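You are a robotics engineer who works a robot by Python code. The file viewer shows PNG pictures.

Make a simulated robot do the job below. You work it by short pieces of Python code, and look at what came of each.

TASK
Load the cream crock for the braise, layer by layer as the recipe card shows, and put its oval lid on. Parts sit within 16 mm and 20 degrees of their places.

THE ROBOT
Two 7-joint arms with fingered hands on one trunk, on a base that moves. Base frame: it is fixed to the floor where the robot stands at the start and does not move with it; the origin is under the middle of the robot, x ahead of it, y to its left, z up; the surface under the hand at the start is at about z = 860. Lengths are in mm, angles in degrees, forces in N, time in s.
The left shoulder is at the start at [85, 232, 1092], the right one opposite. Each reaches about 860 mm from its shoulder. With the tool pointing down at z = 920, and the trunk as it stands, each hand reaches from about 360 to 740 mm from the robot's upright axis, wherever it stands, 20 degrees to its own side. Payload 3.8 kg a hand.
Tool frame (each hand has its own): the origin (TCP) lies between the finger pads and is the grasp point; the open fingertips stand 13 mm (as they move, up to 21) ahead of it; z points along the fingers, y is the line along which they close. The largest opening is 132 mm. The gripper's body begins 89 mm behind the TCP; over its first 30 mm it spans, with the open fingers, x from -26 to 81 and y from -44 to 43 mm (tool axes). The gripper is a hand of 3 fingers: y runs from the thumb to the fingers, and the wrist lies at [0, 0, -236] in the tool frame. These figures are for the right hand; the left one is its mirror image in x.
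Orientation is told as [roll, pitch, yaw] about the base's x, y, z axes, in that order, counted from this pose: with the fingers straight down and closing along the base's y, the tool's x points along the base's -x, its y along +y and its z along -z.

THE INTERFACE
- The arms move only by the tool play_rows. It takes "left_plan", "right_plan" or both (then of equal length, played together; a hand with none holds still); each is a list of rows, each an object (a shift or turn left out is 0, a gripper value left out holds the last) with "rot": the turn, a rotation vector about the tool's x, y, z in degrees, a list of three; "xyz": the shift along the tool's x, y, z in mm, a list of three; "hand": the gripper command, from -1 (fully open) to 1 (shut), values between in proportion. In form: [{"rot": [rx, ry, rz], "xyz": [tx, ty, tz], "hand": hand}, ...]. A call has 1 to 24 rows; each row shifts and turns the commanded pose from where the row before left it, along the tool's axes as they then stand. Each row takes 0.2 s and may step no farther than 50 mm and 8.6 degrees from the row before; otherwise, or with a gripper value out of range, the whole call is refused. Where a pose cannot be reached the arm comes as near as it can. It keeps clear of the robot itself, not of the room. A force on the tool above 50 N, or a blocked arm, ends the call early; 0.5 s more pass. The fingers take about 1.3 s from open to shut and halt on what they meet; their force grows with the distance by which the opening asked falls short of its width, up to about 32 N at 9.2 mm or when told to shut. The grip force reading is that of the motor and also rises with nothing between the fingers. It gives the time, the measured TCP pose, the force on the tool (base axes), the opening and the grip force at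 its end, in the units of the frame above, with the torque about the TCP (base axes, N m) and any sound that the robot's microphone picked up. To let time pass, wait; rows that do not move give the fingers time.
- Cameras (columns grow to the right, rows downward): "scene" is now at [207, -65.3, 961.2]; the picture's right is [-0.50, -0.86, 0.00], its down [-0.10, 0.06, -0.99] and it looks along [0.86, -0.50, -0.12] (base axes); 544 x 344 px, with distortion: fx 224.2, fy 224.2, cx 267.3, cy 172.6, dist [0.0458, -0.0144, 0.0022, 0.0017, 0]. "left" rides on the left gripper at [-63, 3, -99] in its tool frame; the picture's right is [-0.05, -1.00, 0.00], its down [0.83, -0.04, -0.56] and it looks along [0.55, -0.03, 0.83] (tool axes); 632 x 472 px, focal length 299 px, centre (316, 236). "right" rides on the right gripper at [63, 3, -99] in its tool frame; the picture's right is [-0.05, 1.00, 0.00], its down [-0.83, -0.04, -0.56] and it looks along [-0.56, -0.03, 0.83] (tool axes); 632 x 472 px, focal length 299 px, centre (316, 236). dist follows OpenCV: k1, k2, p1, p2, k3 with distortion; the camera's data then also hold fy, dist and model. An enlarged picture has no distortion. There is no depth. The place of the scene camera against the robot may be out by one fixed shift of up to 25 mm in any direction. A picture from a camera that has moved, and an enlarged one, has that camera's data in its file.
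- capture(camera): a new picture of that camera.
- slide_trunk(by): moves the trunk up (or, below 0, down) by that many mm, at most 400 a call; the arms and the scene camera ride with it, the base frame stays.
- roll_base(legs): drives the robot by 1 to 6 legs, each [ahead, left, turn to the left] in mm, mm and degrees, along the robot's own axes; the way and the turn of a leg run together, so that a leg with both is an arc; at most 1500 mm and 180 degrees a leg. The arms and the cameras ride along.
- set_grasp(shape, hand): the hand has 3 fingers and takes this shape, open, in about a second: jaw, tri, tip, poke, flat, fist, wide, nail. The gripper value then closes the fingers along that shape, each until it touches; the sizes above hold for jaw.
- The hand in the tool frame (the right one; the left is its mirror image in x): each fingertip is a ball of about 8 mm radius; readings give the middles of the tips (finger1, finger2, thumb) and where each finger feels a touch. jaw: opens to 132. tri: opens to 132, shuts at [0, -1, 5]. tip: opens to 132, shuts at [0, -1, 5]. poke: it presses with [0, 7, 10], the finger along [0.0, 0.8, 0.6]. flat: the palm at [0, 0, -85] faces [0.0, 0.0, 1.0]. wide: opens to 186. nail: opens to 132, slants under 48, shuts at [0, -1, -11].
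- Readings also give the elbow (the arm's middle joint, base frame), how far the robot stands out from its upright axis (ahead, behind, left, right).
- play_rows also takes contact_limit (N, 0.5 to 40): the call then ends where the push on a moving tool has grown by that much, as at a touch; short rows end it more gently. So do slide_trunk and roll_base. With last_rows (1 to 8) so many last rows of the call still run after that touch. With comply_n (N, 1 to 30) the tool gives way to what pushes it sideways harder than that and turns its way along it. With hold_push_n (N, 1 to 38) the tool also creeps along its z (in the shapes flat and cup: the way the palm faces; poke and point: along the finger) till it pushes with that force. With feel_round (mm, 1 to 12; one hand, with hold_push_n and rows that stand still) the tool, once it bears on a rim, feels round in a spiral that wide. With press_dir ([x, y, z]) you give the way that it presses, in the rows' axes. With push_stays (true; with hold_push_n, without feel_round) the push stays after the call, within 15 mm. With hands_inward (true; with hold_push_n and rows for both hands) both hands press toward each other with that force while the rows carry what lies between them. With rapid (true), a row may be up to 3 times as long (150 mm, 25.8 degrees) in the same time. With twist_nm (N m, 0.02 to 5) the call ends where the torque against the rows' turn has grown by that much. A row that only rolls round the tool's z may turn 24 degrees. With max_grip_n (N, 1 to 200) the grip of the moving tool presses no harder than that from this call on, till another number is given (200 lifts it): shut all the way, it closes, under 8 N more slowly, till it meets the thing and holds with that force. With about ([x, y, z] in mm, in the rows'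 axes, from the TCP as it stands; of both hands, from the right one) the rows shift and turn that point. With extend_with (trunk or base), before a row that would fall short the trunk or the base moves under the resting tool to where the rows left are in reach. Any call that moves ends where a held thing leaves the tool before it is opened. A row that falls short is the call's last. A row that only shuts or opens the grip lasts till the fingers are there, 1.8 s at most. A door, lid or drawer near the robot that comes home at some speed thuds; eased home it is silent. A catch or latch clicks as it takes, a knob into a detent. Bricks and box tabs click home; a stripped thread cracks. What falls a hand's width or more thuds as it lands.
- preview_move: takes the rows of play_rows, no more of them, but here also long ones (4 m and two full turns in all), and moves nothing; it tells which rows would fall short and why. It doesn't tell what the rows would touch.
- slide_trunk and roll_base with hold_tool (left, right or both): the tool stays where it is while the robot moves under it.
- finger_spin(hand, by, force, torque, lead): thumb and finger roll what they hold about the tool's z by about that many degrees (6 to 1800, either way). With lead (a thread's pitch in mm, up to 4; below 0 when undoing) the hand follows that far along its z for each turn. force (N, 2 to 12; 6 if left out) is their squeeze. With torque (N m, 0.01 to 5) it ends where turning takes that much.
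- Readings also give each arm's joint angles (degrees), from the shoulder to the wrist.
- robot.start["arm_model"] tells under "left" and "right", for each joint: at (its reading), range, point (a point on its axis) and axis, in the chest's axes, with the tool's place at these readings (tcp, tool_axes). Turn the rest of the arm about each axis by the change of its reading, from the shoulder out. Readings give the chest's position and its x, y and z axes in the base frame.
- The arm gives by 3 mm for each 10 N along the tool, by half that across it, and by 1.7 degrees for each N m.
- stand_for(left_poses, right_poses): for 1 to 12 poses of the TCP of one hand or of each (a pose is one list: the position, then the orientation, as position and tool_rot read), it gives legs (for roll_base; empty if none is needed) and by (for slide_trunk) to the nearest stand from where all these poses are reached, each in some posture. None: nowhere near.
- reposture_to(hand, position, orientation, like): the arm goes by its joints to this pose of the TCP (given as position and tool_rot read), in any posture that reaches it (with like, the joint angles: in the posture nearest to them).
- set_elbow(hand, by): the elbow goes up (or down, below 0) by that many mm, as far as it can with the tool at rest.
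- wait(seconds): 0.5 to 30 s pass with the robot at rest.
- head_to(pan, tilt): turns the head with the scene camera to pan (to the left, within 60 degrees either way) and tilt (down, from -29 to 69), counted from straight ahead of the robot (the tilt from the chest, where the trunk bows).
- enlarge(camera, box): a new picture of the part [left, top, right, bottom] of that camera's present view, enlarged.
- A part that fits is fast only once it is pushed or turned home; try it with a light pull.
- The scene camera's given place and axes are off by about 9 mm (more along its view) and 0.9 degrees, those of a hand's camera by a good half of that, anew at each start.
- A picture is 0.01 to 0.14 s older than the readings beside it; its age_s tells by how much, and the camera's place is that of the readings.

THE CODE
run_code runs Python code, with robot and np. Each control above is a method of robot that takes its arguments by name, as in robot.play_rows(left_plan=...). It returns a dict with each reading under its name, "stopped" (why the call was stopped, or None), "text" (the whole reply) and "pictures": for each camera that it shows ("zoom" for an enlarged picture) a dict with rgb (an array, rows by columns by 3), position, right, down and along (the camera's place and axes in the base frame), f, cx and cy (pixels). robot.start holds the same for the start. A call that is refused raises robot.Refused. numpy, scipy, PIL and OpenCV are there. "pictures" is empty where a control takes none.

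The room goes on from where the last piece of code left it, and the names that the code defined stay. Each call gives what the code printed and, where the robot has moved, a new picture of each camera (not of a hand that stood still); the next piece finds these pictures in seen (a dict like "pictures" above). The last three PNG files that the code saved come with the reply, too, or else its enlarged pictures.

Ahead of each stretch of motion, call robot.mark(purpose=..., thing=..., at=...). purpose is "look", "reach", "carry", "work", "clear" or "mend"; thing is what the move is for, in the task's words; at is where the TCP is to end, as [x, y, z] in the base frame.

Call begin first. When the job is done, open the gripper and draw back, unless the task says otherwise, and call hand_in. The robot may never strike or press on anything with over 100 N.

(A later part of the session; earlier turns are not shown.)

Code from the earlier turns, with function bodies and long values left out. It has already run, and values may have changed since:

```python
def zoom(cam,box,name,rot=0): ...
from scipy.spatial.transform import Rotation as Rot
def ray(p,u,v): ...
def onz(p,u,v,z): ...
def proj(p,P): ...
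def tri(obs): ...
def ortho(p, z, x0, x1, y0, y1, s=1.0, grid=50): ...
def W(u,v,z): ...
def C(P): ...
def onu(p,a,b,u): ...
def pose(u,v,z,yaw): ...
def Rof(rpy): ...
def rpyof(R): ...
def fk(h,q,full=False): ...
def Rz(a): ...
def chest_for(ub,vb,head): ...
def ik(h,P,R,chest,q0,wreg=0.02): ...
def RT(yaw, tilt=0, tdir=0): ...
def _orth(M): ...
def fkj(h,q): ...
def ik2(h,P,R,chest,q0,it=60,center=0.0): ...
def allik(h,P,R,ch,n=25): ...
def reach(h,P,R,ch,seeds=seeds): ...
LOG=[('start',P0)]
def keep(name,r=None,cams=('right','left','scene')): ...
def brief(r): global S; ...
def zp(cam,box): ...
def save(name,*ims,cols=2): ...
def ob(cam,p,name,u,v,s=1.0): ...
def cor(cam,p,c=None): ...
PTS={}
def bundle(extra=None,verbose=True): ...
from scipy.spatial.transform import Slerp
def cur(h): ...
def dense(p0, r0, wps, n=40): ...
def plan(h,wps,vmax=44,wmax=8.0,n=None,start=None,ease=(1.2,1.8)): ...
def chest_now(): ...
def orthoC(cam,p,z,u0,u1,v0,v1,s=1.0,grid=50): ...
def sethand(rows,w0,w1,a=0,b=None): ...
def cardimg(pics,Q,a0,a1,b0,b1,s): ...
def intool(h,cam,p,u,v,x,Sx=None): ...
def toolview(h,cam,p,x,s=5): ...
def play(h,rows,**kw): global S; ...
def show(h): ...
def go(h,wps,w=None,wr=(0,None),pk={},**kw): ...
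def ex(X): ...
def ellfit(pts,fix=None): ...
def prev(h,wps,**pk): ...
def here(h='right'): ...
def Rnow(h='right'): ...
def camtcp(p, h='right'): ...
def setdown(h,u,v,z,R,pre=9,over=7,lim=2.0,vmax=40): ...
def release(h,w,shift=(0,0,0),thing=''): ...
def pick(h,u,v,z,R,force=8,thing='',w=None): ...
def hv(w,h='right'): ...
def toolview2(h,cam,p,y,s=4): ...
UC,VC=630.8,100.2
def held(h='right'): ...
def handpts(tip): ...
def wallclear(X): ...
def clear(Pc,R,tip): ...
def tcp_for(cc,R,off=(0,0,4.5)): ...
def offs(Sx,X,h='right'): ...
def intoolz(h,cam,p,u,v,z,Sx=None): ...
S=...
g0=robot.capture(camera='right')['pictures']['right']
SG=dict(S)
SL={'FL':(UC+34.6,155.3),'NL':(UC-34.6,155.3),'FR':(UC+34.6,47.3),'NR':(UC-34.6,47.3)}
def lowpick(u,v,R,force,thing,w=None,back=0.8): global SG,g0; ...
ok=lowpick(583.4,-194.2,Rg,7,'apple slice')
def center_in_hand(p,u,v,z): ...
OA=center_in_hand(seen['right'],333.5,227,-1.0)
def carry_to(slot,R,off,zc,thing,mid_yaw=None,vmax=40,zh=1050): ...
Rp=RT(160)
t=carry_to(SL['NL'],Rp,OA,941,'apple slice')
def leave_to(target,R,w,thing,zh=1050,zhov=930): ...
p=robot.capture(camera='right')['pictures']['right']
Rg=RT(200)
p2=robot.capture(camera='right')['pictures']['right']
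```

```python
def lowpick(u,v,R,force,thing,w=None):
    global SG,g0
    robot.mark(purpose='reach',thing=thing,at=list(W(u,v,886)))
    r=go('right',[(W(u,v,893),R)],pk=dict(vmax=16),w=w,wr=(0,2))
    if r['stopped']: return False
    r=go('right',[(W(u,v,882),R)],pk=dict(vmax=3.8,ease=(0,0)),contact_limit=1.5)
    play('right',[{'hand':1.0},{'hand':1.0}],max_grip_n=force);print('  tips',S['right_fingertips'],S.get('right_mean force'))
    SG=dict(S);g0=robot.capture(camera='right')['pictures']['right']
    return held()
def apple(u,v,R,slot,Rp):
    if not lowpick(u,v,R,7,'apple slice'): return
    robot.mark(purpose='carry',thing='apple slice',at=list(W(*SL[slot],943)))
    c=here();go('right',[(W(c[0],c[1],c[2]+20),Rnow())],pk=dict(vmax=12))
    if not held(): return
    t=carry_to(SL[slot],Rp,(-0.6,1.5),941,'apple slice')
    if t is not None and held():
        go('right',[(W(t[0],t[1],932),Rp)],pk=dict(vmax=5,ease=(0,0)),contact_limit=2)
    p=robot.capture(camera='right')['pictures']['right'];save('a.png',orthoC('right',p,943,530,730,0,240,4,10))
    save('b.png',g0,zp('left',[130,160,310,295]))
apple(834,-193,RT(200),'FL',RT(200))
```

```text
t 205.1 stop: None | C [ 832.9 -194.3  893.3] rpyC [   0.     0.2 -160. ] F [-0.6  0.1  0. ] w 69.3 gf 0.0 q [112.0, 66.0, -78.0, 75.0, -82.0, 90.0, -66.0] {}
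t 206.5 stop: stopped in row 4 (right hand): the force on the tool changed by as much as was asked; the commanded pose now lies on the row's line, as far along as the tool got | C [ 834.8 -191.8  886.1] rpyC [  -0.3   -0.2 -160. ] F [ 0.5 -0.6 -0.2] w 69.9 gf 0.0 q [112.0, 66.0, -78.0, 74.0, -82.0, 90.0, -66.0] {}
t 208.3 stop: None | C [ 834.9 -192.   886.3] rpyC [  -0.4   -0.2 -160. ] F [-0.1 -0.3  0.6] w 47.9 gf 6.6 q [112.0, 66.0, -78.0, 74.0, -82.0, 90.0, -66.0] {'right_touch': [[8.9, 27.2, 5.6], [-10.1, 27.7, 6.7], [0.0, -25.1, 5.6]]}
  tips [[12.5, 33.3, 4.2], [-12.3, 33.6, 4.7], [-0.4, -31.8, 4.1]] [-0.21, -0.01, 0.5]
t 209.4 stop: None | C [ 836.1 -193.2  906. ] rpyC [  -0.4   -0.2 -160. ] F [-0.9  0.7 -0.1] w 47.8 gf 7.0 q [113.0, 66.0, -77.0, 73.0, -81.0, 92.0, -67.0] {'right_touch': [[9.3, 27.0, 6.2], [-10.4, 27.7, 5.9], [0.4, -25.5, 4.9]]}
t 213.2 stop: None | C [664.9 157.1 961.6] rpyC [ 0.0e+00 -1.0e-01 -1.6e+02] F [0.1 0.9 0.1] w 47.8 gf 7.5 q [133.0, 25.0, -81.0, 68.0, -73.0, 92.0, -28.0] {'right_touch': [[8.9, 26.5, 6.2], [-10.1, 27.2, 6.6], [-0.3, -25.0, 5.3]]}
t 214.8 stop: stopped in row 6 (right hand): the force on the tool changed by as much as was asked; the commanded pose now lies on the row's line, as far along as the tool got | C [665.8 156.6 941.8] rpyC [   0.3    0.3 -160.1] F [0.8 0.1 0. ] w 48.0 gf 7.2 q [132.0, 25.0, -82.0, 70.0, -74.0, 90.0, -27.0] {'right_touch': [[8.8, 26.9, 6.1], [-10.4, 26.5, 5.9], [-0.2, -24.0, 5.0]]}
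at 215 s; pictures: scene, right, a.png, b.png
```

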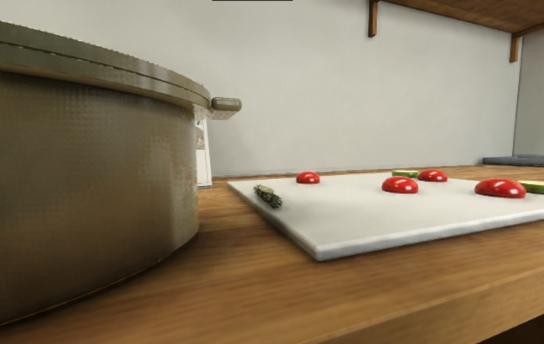

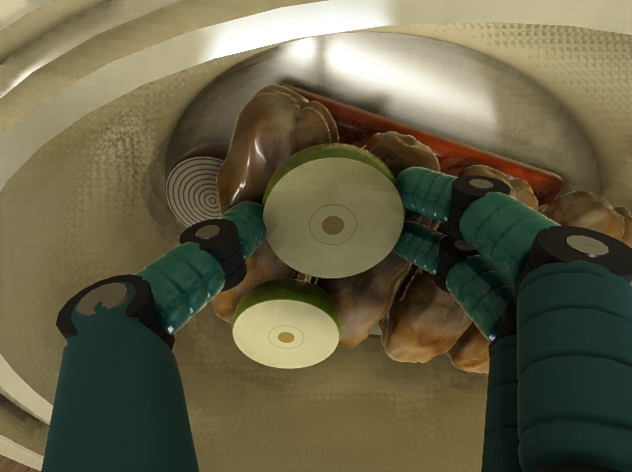

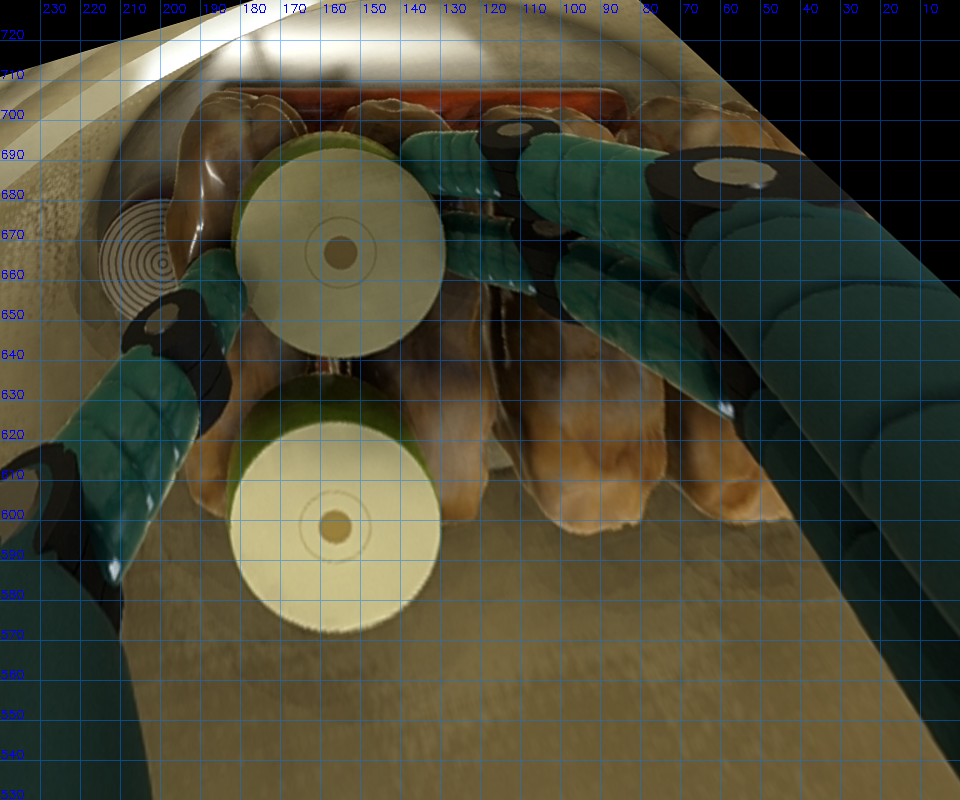

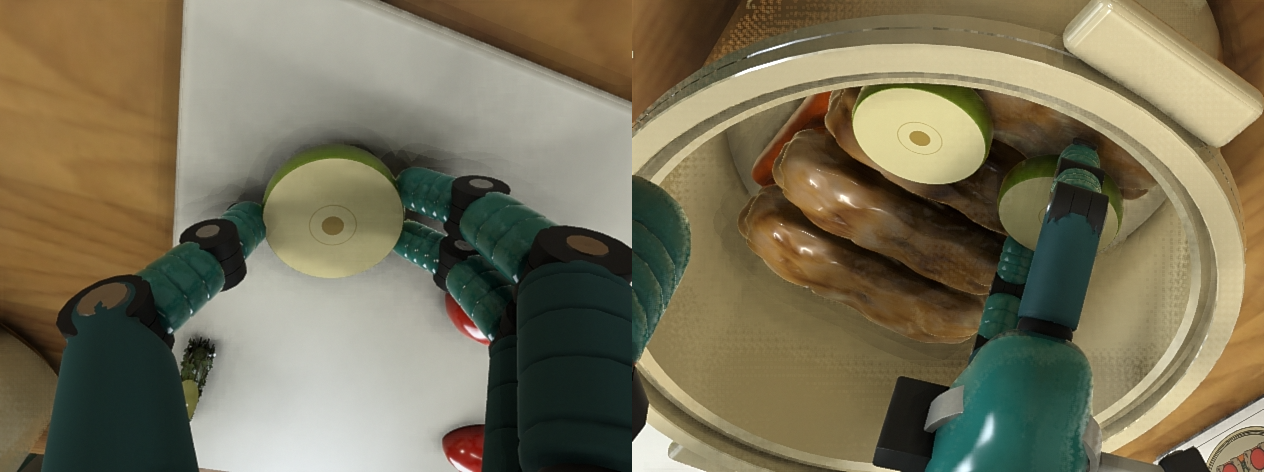

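```python
def rel_go(w,thing,target,R,w2,thing2,ztop,zrel=943):
    release('right',w,(0,0,0),thing)
    p=robot.capture(camera='right')['pictures']['right'];LOG.append(('rel',{'right':p}))
    leave_to(target,R,w2,thing2)
    p2=robot.capture(camera='right')['pictures']['right'];LOG.append(('hov',{'right':p2}))
    u0=int(round(target[0]/10)*10);v0=int(round(target[1]/10)*10)
    save('a.png',orthoC('right',p,zrel,550,710,0,200,4,10),orthoC('right',p2,ztop,u0-60,u0+60,v0-60,v0+60,5,10))
    save('b.png',zp('left',[130,160,310,295]))
    return p2
p2=rel_go(64,'apple slice',(801,-553),RT(155),70,'apple slice',887)
```

```text
t 216.1 stop: None | C [664.8 156.8 941.7] rpyC [   0.3    0.3 -160.1] F [ 0.3  0.3 -0.7] w 64.4 gf 0.0 q [132.0, 25.0, -82.0, 70.0, -74.0, 90.0, -26.0] {}
t 220.9 stop: None | C [ 801.8 -554.1  930.3] rpyC [  0.2  -0.4 155.1] F [-0.4 -1.  -0.5] w 68.5 gf 0.1 q [108.0, 91.0, -84.0, 48.0, -77.0, 94.0, -73.0] {}
at 221 s; pictures: scene, right, a.png, b.png
```

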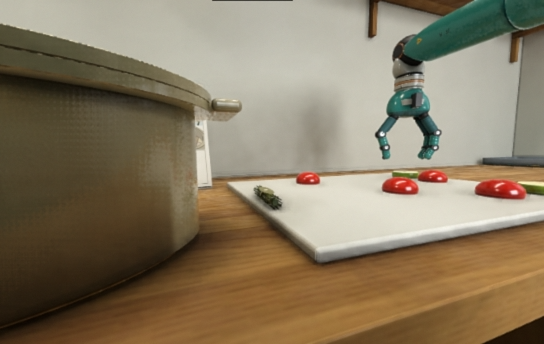

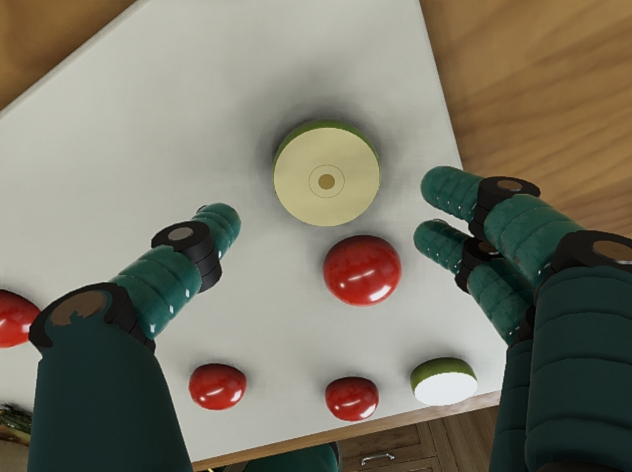

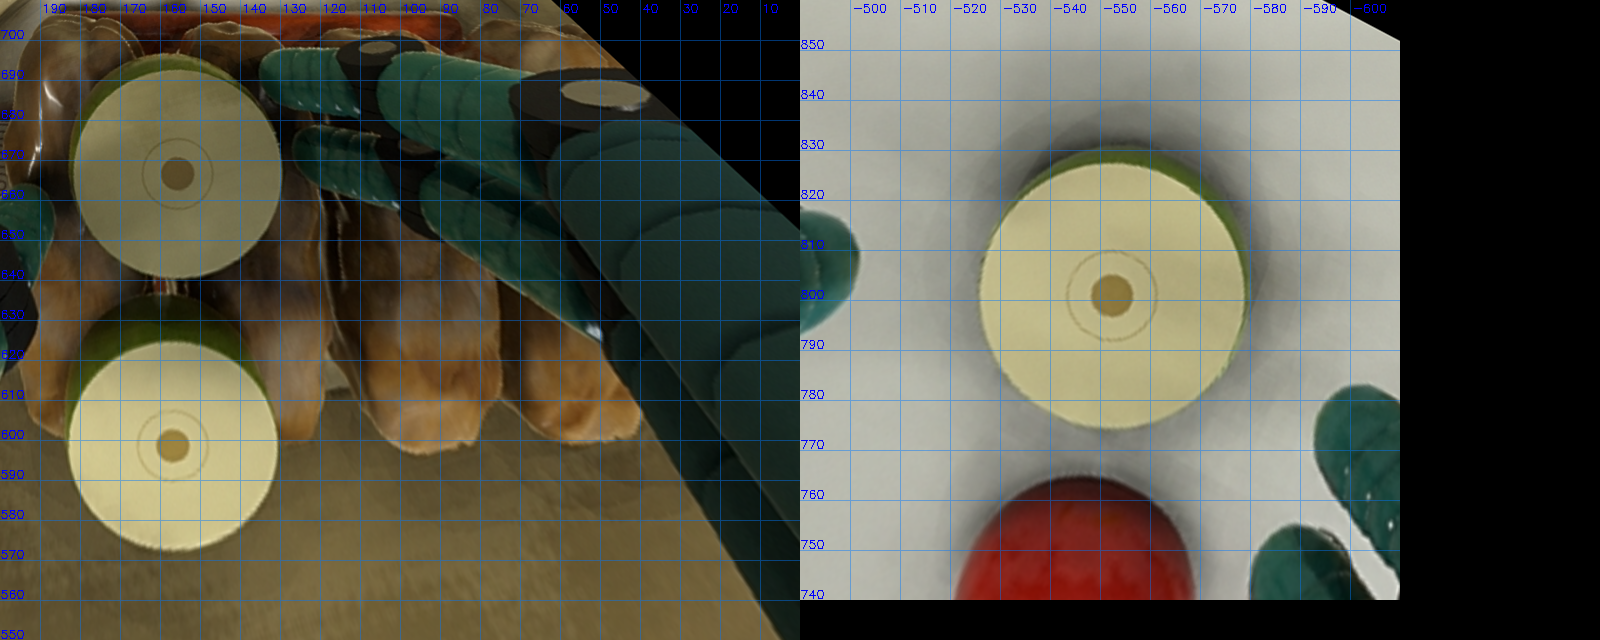

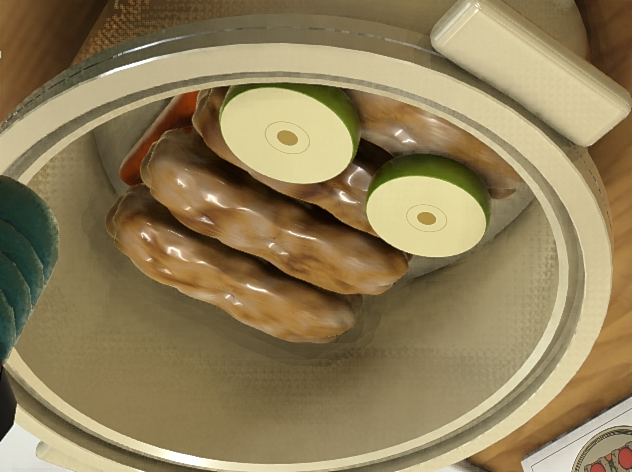

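```python
apple(801,-552.3,RT(155),'FR',RT(155))
```

```text
t 222.1 stop: None | C [ 801.3 -551.3  892.1] rpyC [-2.000e-01  1.000e-01  1.552e+02] F [ 0.5 -0.1  0.7] w 68.5 gf 0.1 q [103.0, 92.0, -84.0, 53.0, -74.0, 87.0, -71.0] {}
t 223.4 stop: stopped in row 3 (right hand): the force on the tool changed by as much as was asked; the commanded pose now lies on the row's line, as far along as the tool got | C [ 801.5 -552.1  886.5] rpyC [-2.000e-01  1.000e-01  1.547e+02] F [ 0.8 -0.3  0.9] w 68.5 gf 0.1 q [102.0, 92.0, -84.0, 53.0, -74.0, 87.0, -70.0] {'right_touch': [None, [-12.9, 43.2, 13.9], None]}
t 225.1 stop: None | C [ 801.5 -552.2  886.7] rpyC [ -0.3   0.2 154.7] F [ 0.4 -0.5  0.2] w 47.8 gf 6.9 q [102.0, 92.0, -83.0, 53.0, -74.0, 87.0, -70.0] {'right_touch': [[9.8, 28.5, 7.4], [-11.1, 27.5, 6.4], [0.4, -26.6, 4.9]]}
  tips [[12.1, 31.9, 4.5], [-12.0, 32.1, 5.1], [-0.5, -32.0, 4.5]] [-0.26, 0.14, 0.64]
t 226.4 stop: None | C [ 800.8 -551.2  906.1] rpyC [ -0.3   0.2 154.7] F [ 0.5 -0.2 -0.3] w 47.8 gf 6.9 q [104.0, 92.0, -83.0, 52.0, -75.0, 90.0, -70.0] {'right_touch': [[9.7, 26.8, 5.6], [-10.0, 25.9, 5.9], [0.4, -26.0, 5.2]]}
t 231.2 stop: None | C [664.3  48.9 960.6] rpyC [2.000e-01 1.000e-01 1.551e+02] F [ 0.1  0.4 -0.3] w 47.1 gf 6.7 q [128.0, 44.0, -78.0, 92.0, -74.0, 92.0, 21.0] {'right_touch': [[10.1, 26.8, 5.7], [-8.7, 25.6, 6.4], [-0.5, -25.5, 5.6]]}
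t 232.8 stop: stopped in row 6 (right hand): the force on the tool changed by as much as was asked; the commanded pose now lies on the row's line, as far along as the tool got | C [668.4  47.  942.3] rpyC [3.000e-01 1.000e-01 1.551e+02] F [ 0.6 -0.5  0.5] w 47.4 gf 7.4 q [126.0, 44.0, -79.0, 92.0, -76.0, 91.0, 21.0] {'right_touch': [[9.7, 27.0, 5.7], [-9.5, 25.8, 6.2], [0.5, -26.5, 5.3]]}
at 233 s; pictures: scene, right, a.png, b.png
```

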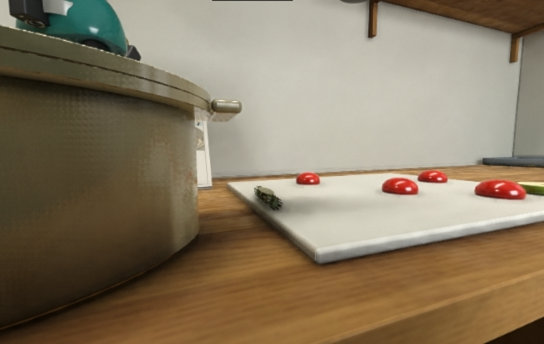

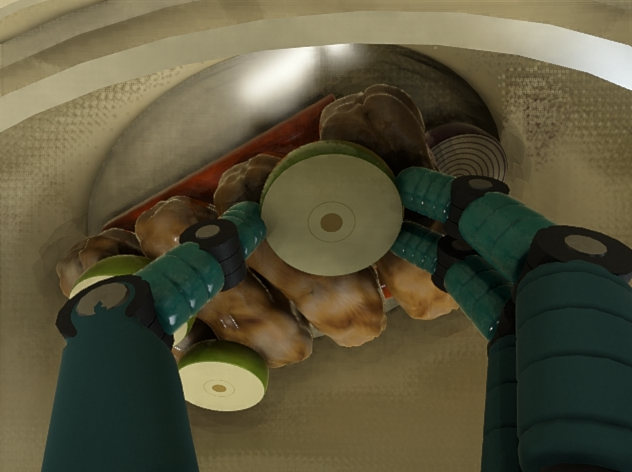

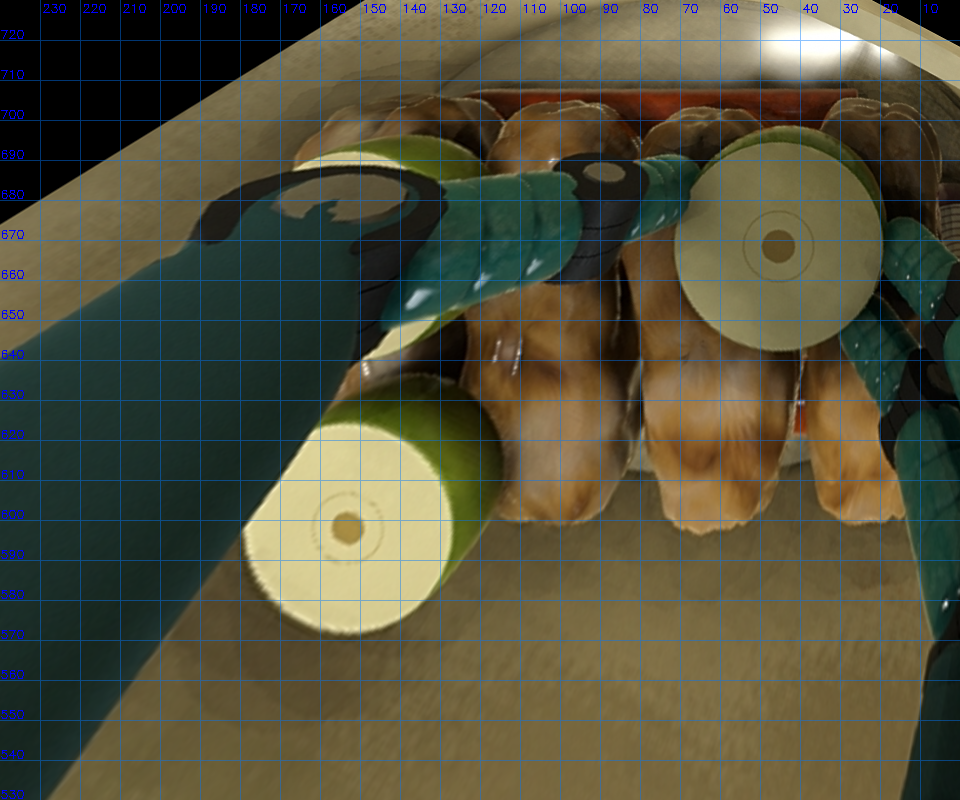

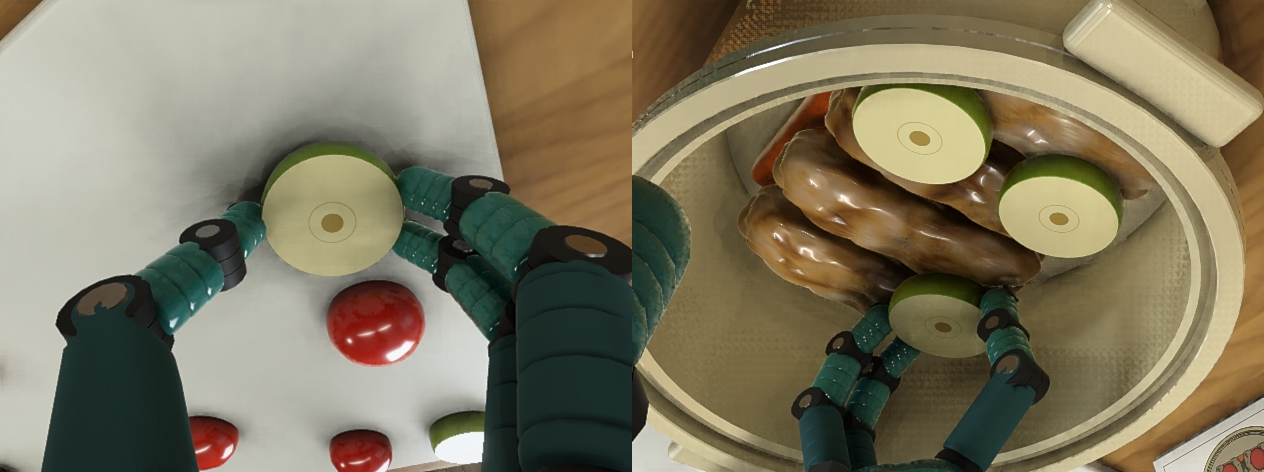

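```python
p2=rel_go(64,'apple slice',(579,-555),RT(203),70,'apple slice',887)
```

```text
t 234.0 stop: None | C [668.5  46.9 942.1] rpyC [3.000e-01 1.000e-01 1.551e+02] F [1.  0.1 0.2] w 63.7 gf 0.1 q [126.0, 44.0, -79.0, 92.0, -76.0, 91.0, 21.0] {}
t 238.4 stop: None | C [ 575.6 -555.3  930.2] rpyC [-5.000e-01 -1.000e-01 -1.569e+02] F [-0.6  0.1 -0.9] w 69.5 gf 0.2 q [112.0, 136.0, -91.0, 106.0, -74.0, 88.0, -108.0] {}
at 238 s; pictures: scene, right, a.png, b.png
```

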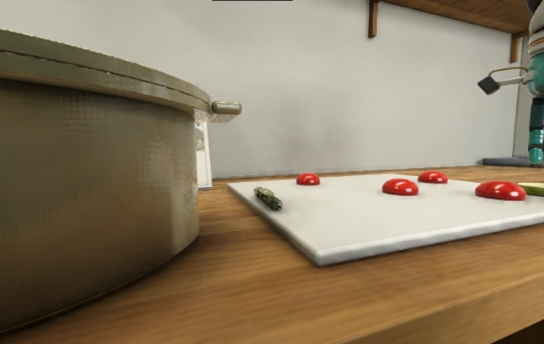

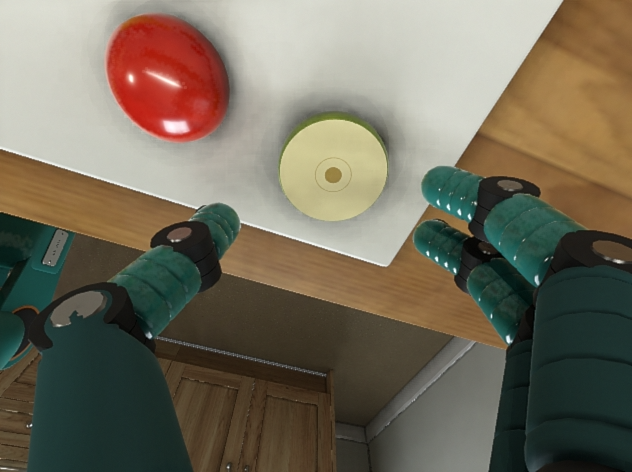

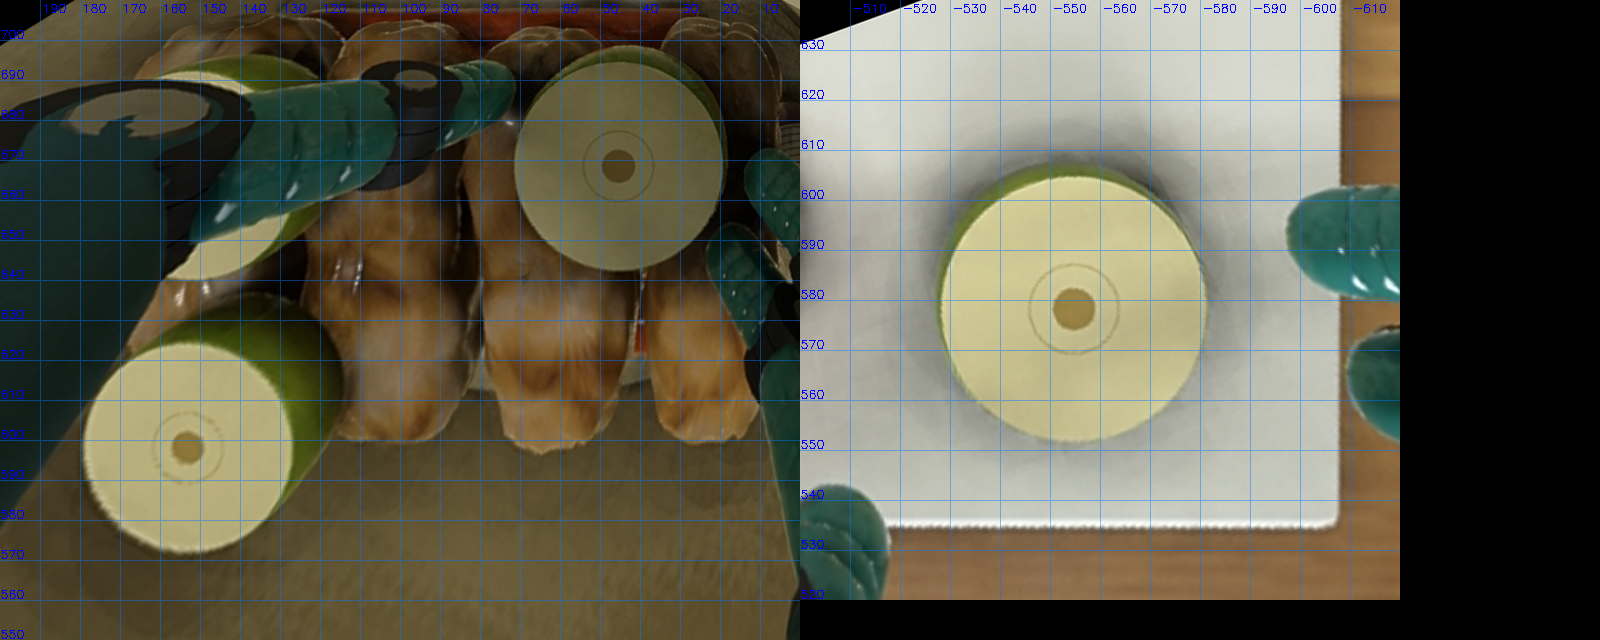

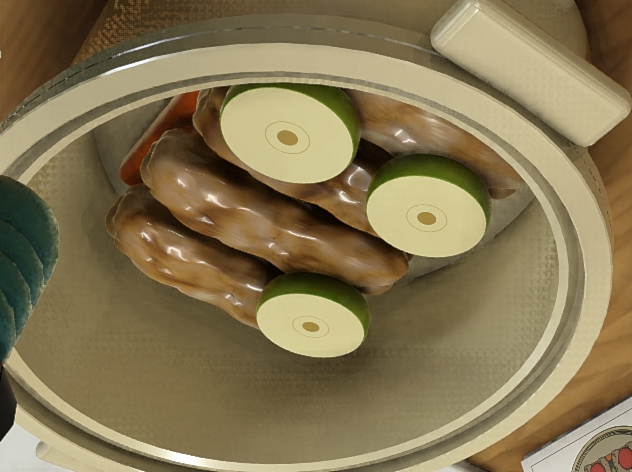

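```python
SL['NR']=(596.0,46.5)
apple(578.2,-554.8,RT(203),'NR',RT(203))
```

```text
t 239.6 stop: None | C [ 577.8 -554.1  894. ] rpyC [   0.3    0.  -156.9] F [-0.8 -0.4 -0.1] w 69.5 gf 0.1 q [112.0, 135.0, -97.0, 108.0, -76.0, 81.0, -107.0] {}
t 240.9 stop: stopped in row 4 (right hand): the force on the tool changed by as much as was asked; the commanded pose now lies on the row's line, as far along as the tool got | C [ 578.8 -555.4  886.8] rpyC [   0.3    0.  -156.9] F [-0.9  0.3  0.7] w 69.5 gf 0.1 q [112.0, 134.0, -98.0, 108.0, -76.0, 79.0, -107.0] {'right_touch': [[11.7, 43.7, 14.4], None, None]}
t 242.6 stop: None | C [ 580.1 -554.9  886.9] rpyC [   0.3    0.  -157.4] F [ 0.1 -0.1  0.9] w 48.2 gf 7.1 q [112.0, 134.0, -98.0, 108.0, -76.0, 79.0, -107.0] {'right_touch': [[8.4, 26.6, 5.6], [-9.5, 28.4, 6.9], [-1.5, -26.0, 5.6]]}
  tips [[12.4, 31.3, 4.8], [-12.1, 33.4, 5.2], [0.3, -33.2, 4.3]] [-0.05, -0.08, 0.67]
t 243.6 stop: None | C [ 579.7 -554.6  906.2] rpyC [   0.3    0.  -157.4] F [-0.6  0.2 -0.5] w 48.5 gf 7.3 q [112.0, 135.0, -94.0, 107.0, -75.0, 83.0, -107.0] {'right_touch': [[9.2, 26.4, 5.7], [-8.6, 27.6, 6.0], [-1.1, -25.9, 5.5]]}
t 248.2 stop: None | C [596.1  48.6 964.6] rpyC [-1.00e-01  0.00e+00 -1.57e+02] F [ 0.  -0.1  0.1] w 48.6 gf 7.1 q [126.0, 44.0, -72.0, 105.0, -74.0, 93.0, -13.0] {'right_touch': [[8.5, 26.1, 6.0], [-9.7, 26.5, 5.9], [-1.1, -26.3, 4.5]]}
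t 250.0 stop: stopped in row 7 (right hand): the force on the tool changed by as much as was asked; the commanded pose now lies on the row's line, as far along as the tool got | C [594.4  47.2 942.3] rpyC [ 0.00e+00 -1.00e-01 -1.57e+02] F [ 0.9 -0.2  0.9] w 48.5 gf 6.9 q [125.0, 44.0, -74.0, 107.0, -76.0, 91.0, -12.0] {'right_touch': [[8.9, 27.6, 5.3], [-9.0, 27.9, 7.2], [-1.6, -26.9, 4.9]]}
at 250 s; pictures: scene, right, a.png, b.png
```

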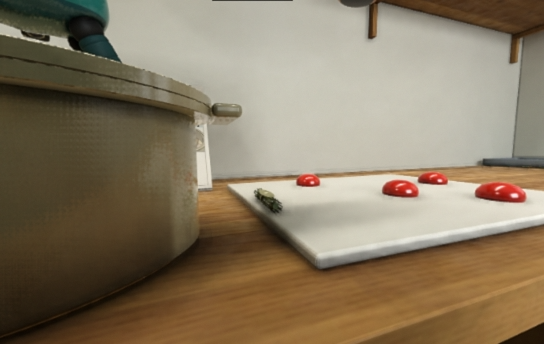

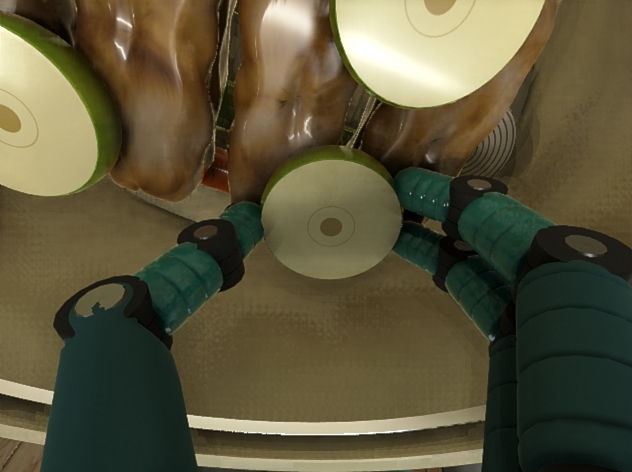

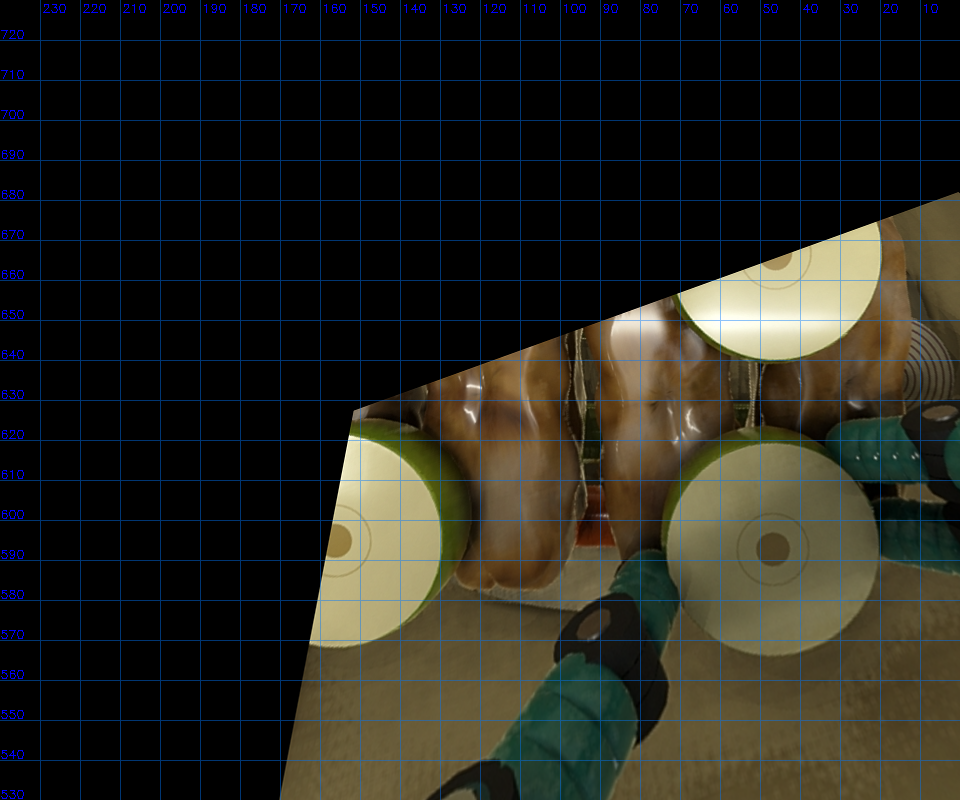

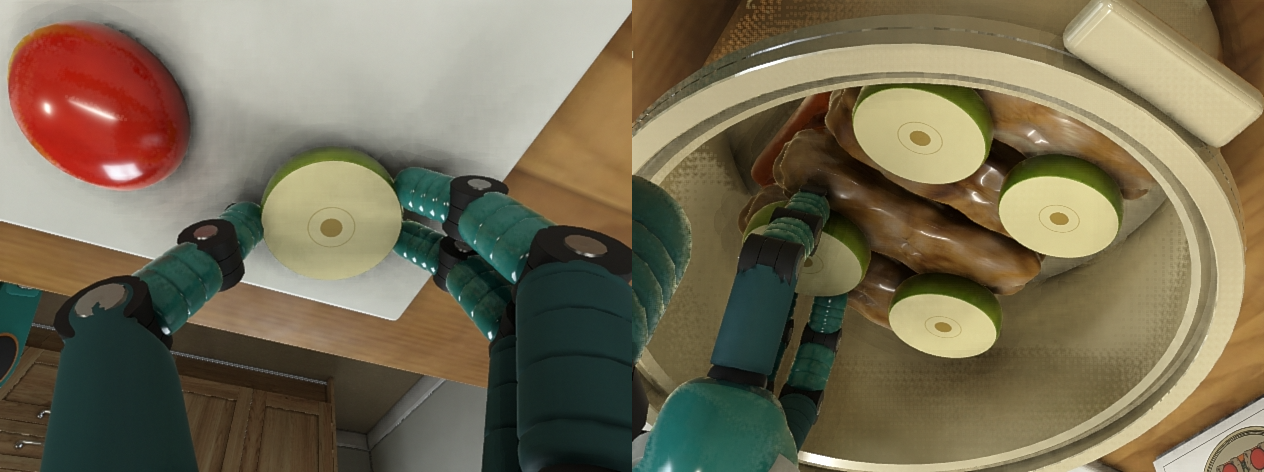

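```python
zt=zp('scene',[370,165,460,222]);zh_=zp('scene',[235,170,325,227])
p2=rel_go(64,'apple slice',(665,-374),RT(200),64,'tomato half',875)
save('c.png',zt,zh_)
```

```text
t 251.2 stop: None | C [595.5  48.5 942.5] rpyC [-1.00e-01 -1.00e-01 -1.57e+02] F [-0.1  0.3 -0.4] w 63.3 gf 0.0 q [125.0, 44.0, -74.0, 106.0, -76.0, 91.0, -13.0] {}
t 254.9 stop: None | C [ 666.  -375.1  929.9] rpyC [-2.000e-01  1.000e-01 -1.599e+02] F [0.2 1.1 0. ] w 63.5 gf 0.2 q [99.0, 111.0, -69.0, 113.0, -73.0, 87.0, -72.0] {}
at 255 s; pictures: scene, right, a.png, b.png, c.png
```

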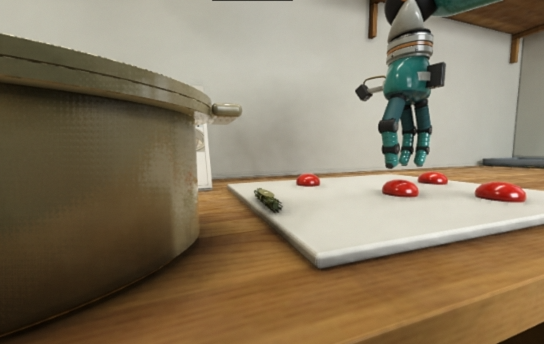

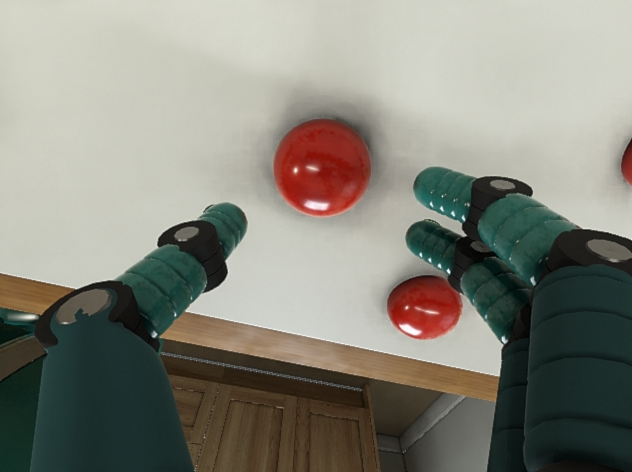

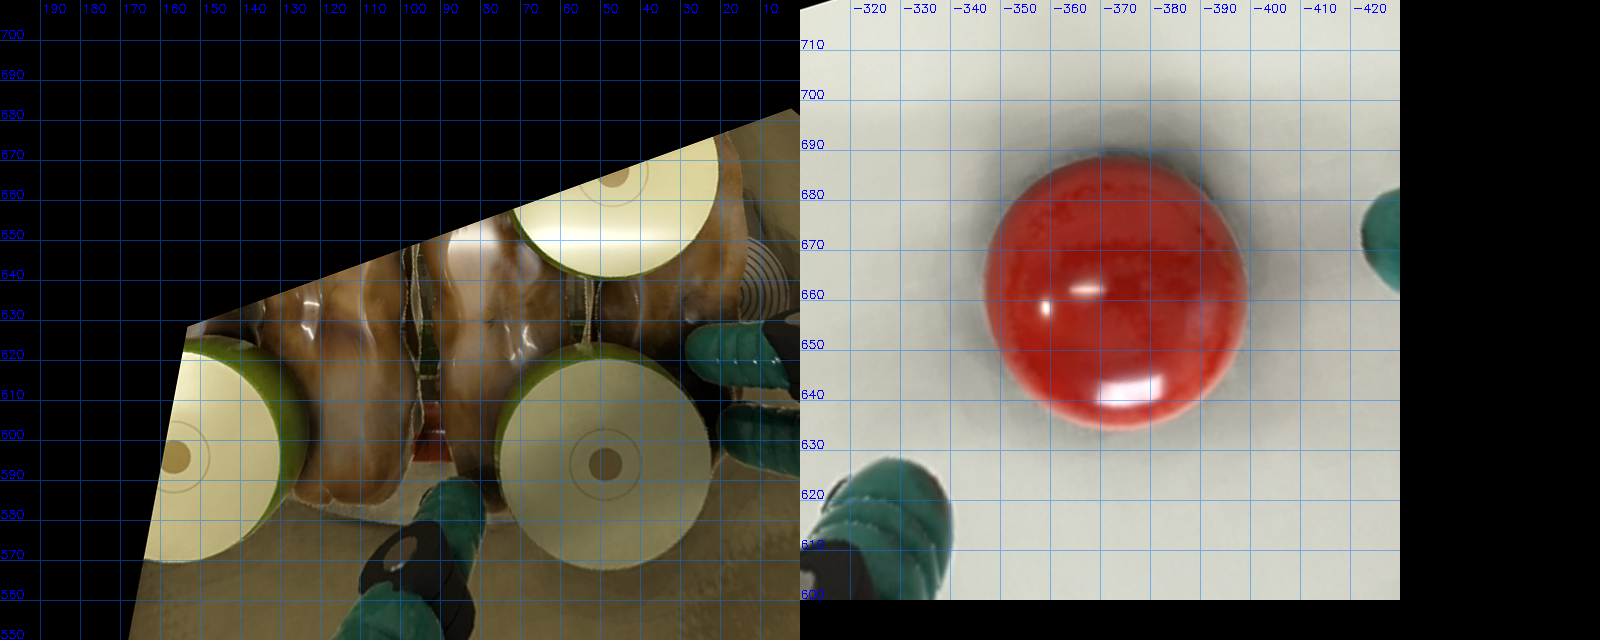

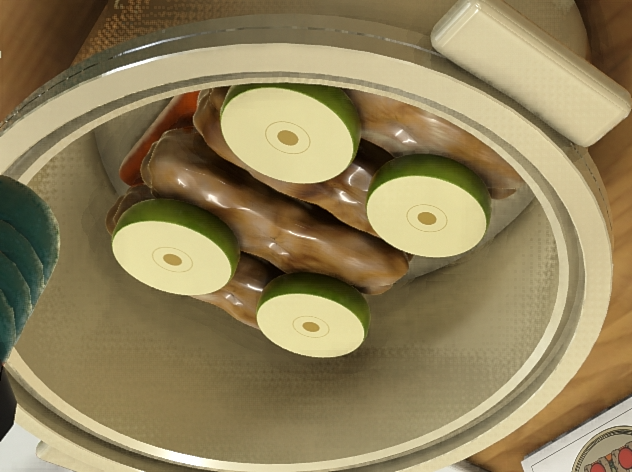

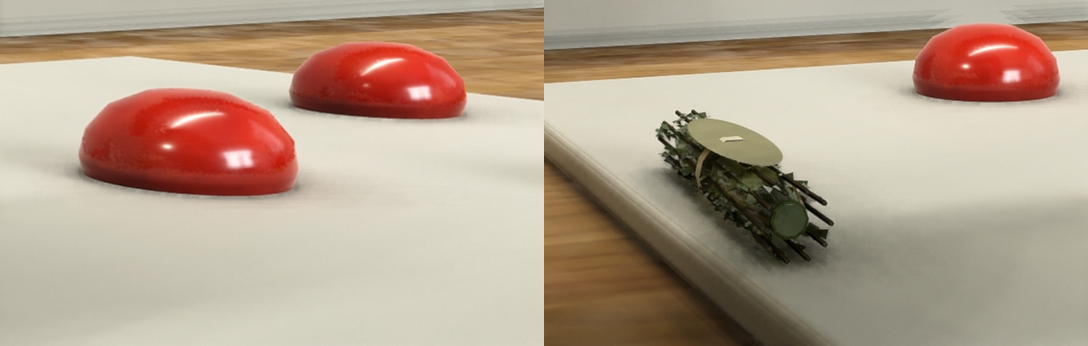

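```python
SL={'NL':(596.4,156.0),'FL':(666.2,155.4),'FR':(667.2,46.0),'NR':(595.0,48.0)}
ok=lowpick(663,-373,RT(200),6,'tomato half')
if ok:
    robot.mark(purpose='carry',thing='tomato half',at=list(W(*SL['FL'],957)))
    c=here();go('right',[(W(c[0],c[1]+8,c[2]+22),Rnow())],pk=dict(vmax=8));print(S['right_fingertips'])
save('a.png',g0,zp('scene',[350,140,450,203]))
```

```text
t 256.0 stop: None | C [ 661.8 -372.1  891. ] rpyC [   0.2   -0.2 -160. ] F [0.2 0.1 0.4] w 63.5 gf 0.0 q [95.0, 110.0, -71.0, 116.0, -76.0, 81.0, -71.0] {}
t 257.4 stop: stopped in row 3 (right hand): the force on the tool changed by as much as was asked; the commanded pose now lies on the row's line, as far along as the tool got | C [ 663.7 -372.9  886.8] rpyC [ 0.000e+00  1.000e-01 -1.601e+02] F [-0.2  0.1  1.1] w 63.7 gf 0.0 q [94.0, 110.0, -71.0, 116.0, -76.0, 80.0, -71.0] {'right_touch': [None, [-13.3, 40.0, 14.9], None]}
t 259.1 stop: None | C [ 663.7 -373.   886.6] rpyC [-1.000e-01  1.000e-01 -1.601e+02] F [-0.3 -0.6  0.8] w 43.2 gf 5.1 q [94.0, 110.0, -71.0, 116.0, -76.0, 80.0, -71.0] {'right_touch': [[10.1, 25.0, 8.4], [-9.8, 25.7, 10.1], [-0.1, -22.6, 6.6]]}
  tips [[11.5, 30.3, 4.6], [-12.3, 28.8, 5.2], [0.6, -28.4, 3.9]] [0.09, -0.39, 1.73]
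t 260.5 stop: stopped in row 5 (right hand): the held thing left the tool; the commanded pose is now the measured one | C [ 662.4 -368.5  906.3] rpyC [   0.     0.2 -160.1] F [ 0.4 -1.4  3.2] w 22.7 gf 0.0 q [96.0, 110.0, -69.0, 115.0, -75.0, 83.0, -70.0] {'right_touch': [[7.1, 20.4, 14.9], [-7.0, 19.1, 13.8], None]}
[[12.4, 20.6, 6.0], [-11.5, 19.8, 4.6], [-0.2, -19.2, 3.9]]
at 261 s; pictures: scene, right, a.png
```

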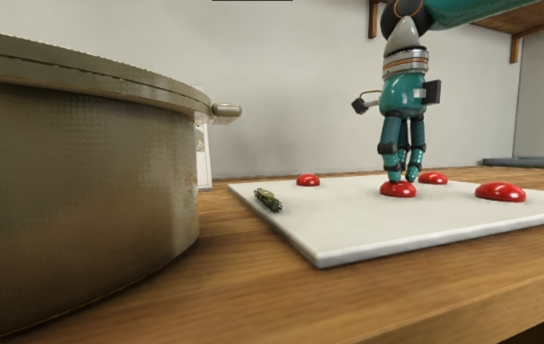

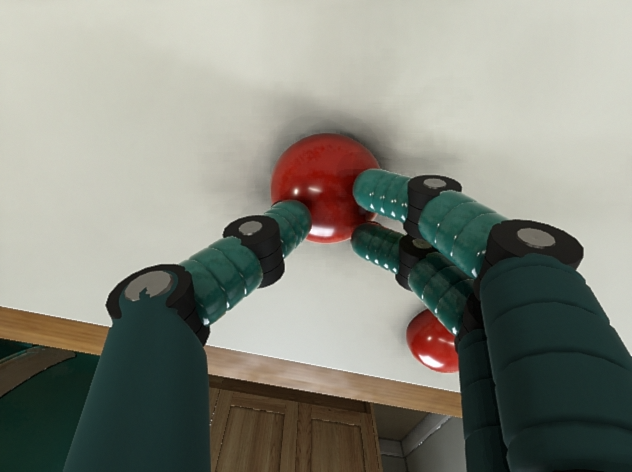

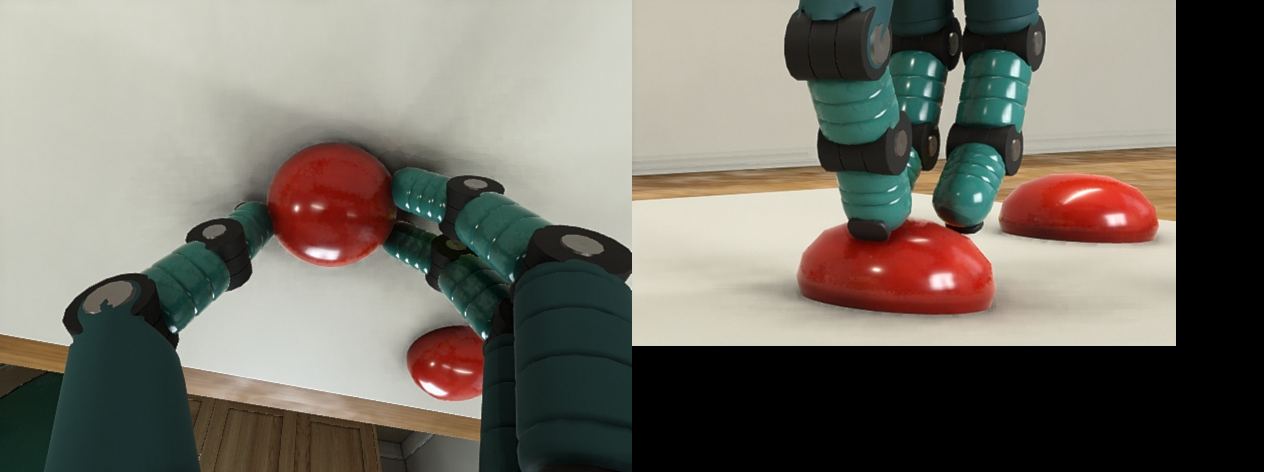

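```python
save('a.png',orthoC('right',seen['right'],875,600,720,-430,-310,5,10),orthoC('right',dict(LOG)['hoverA1']['right'],871.4,500,620,-220,-100,5,10))
Rk=RT(124.5);KU,KV=534.0,-140.0
print(prev('right',[(W(663,-373,889),RT(200)),(W(KU,KV,889),Rk),(W(KU,KV,877),Rk),(W(KU,KV,1050),Rk)]))
q,e,el=ik2('right',W(KU,KV,878),Rk,chest_now(),[112,90,-76,137,-79,83,48],center=3);print(q.round(),e,el.round())
for nm in ('hoverA1','celA','hover1','hoverR1'):
    pass
p=cor('right',dict(LOG)['hoverA1']['right']);print(C(onz(p,268,282,871)), C(PTS['tNL']), C(onz(cor('right',dict(LOG)['hoverR1']['right']),411,328,871)))
```

```text
True
[113.  79. -77. 143. -81.  82.  66.] 0.21795199739095897 [ 560. -436. 1151.]
[ 526.15735532 -131.75714782  871.        ] [ 526.093956   -131.61019204  871.16069884] [ 524.79639881 -128.62515349  871.        ]
at 261 s; pictures: scene, a.png
```

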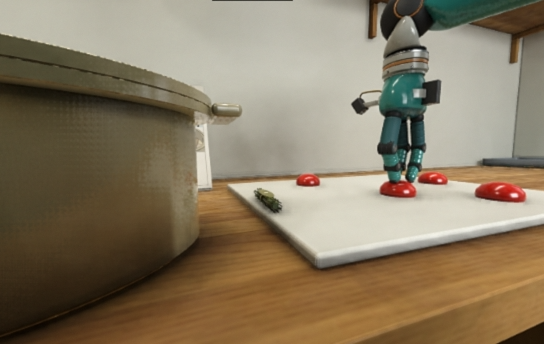

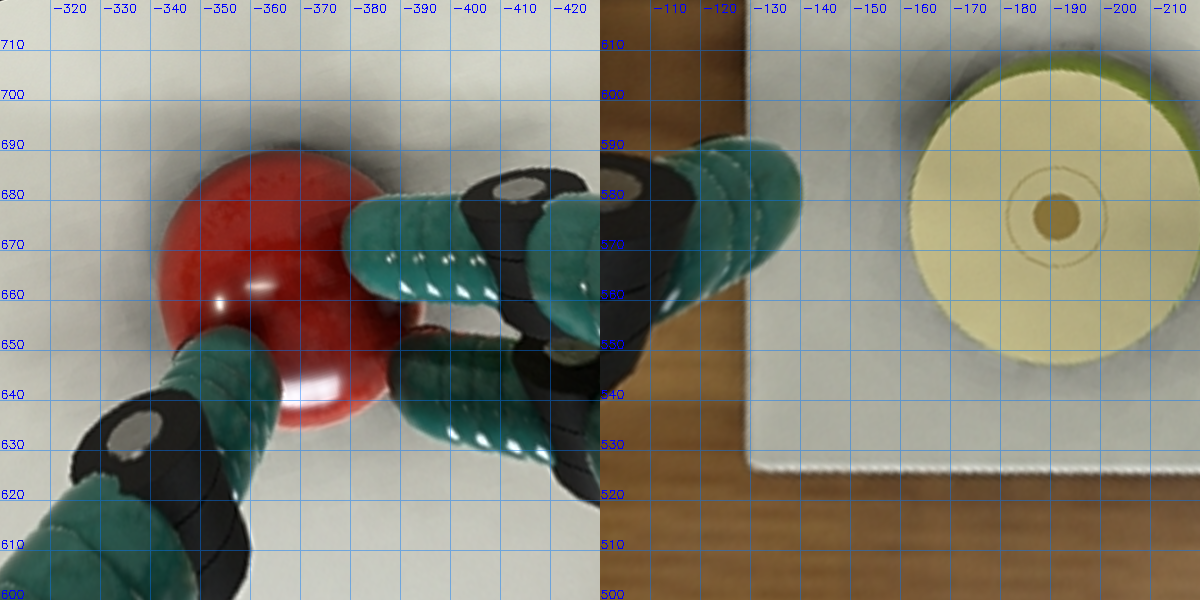

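```python
KU,KV=534.5,-138.0
def pushyaw(u,v):
    d=np.array([KU-u,KV-v]);d/=np.linalg.norm(d);return float(np.degrees(np.arctan2(d[0],-d[1]))%360),d
yw,d=pushyaw(664,-368);print(yw)
robot.mark(purpose='mend',thing='tomato half',at=list(W(664,-368,889)))
play('right',[{'hand':hv(58)}])
go('right',[(W(664,-368,889),RT(yw-3))],pk=dict(vmax=8))
robot.mark(purpose='work',thing='tomato half',at=list(W(KU,KV,889)))
e=np.array([KU,KV])-d*10
go('right',[(W(e[0],e[1],889),RT(yw-15))],w=50,wr=(0,2),pk=dict(vmax=20,ease=(3,3)));print(S['right_fingertips'])
p=robot.capture(camera='right')['pictures']['right'];save('a.png',orthoC('right',p,874,480,620,-220,-80,5,10))
```

```text
209.3814026094549
t 262.0 stop: None | C [ 662.6 -368.6  906.6] rpyC [ 1.000e-01  2.000e-01 -1.601e+02] F [-0.6 -0.6 -0.3] w 59.7 gf 0.1 q [96.0, 110.0, -69.0, 116.0, -75.0, 83.0, -70.0] {}
t 263.1 stop: None | C [ 665.2 -365.6  886.1] rpyC [ 0.000e+00 -1.000e-01 -1.536e+02] F [0.1 0.3 1.6] w 58.6 gf 0.0 q [94.0, 109.0, -70.0, 116.0, -76.0, 80.0, -76.0] {'right_touch': [None, [-10.6, 38.0, 15.1], None]}
t 266.6 stop: None | C [ 537.7 -148.4  890.2] rpyC [ 1.000e-01  1.000e-01 -1.653e+02] F [ 0.8 -0.3  0.9] w 49.4 gf 0.1 q [106.0, 80.0, -65.0, 143.0, -79.0, 88.0, -6.0] {}
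[[11.9, 33.3, 5.3], [-12.3, 32.5, 6.3], [0.3, -34.5, 3.8]]
at 267 s; pictures: scene, right, a.png
```

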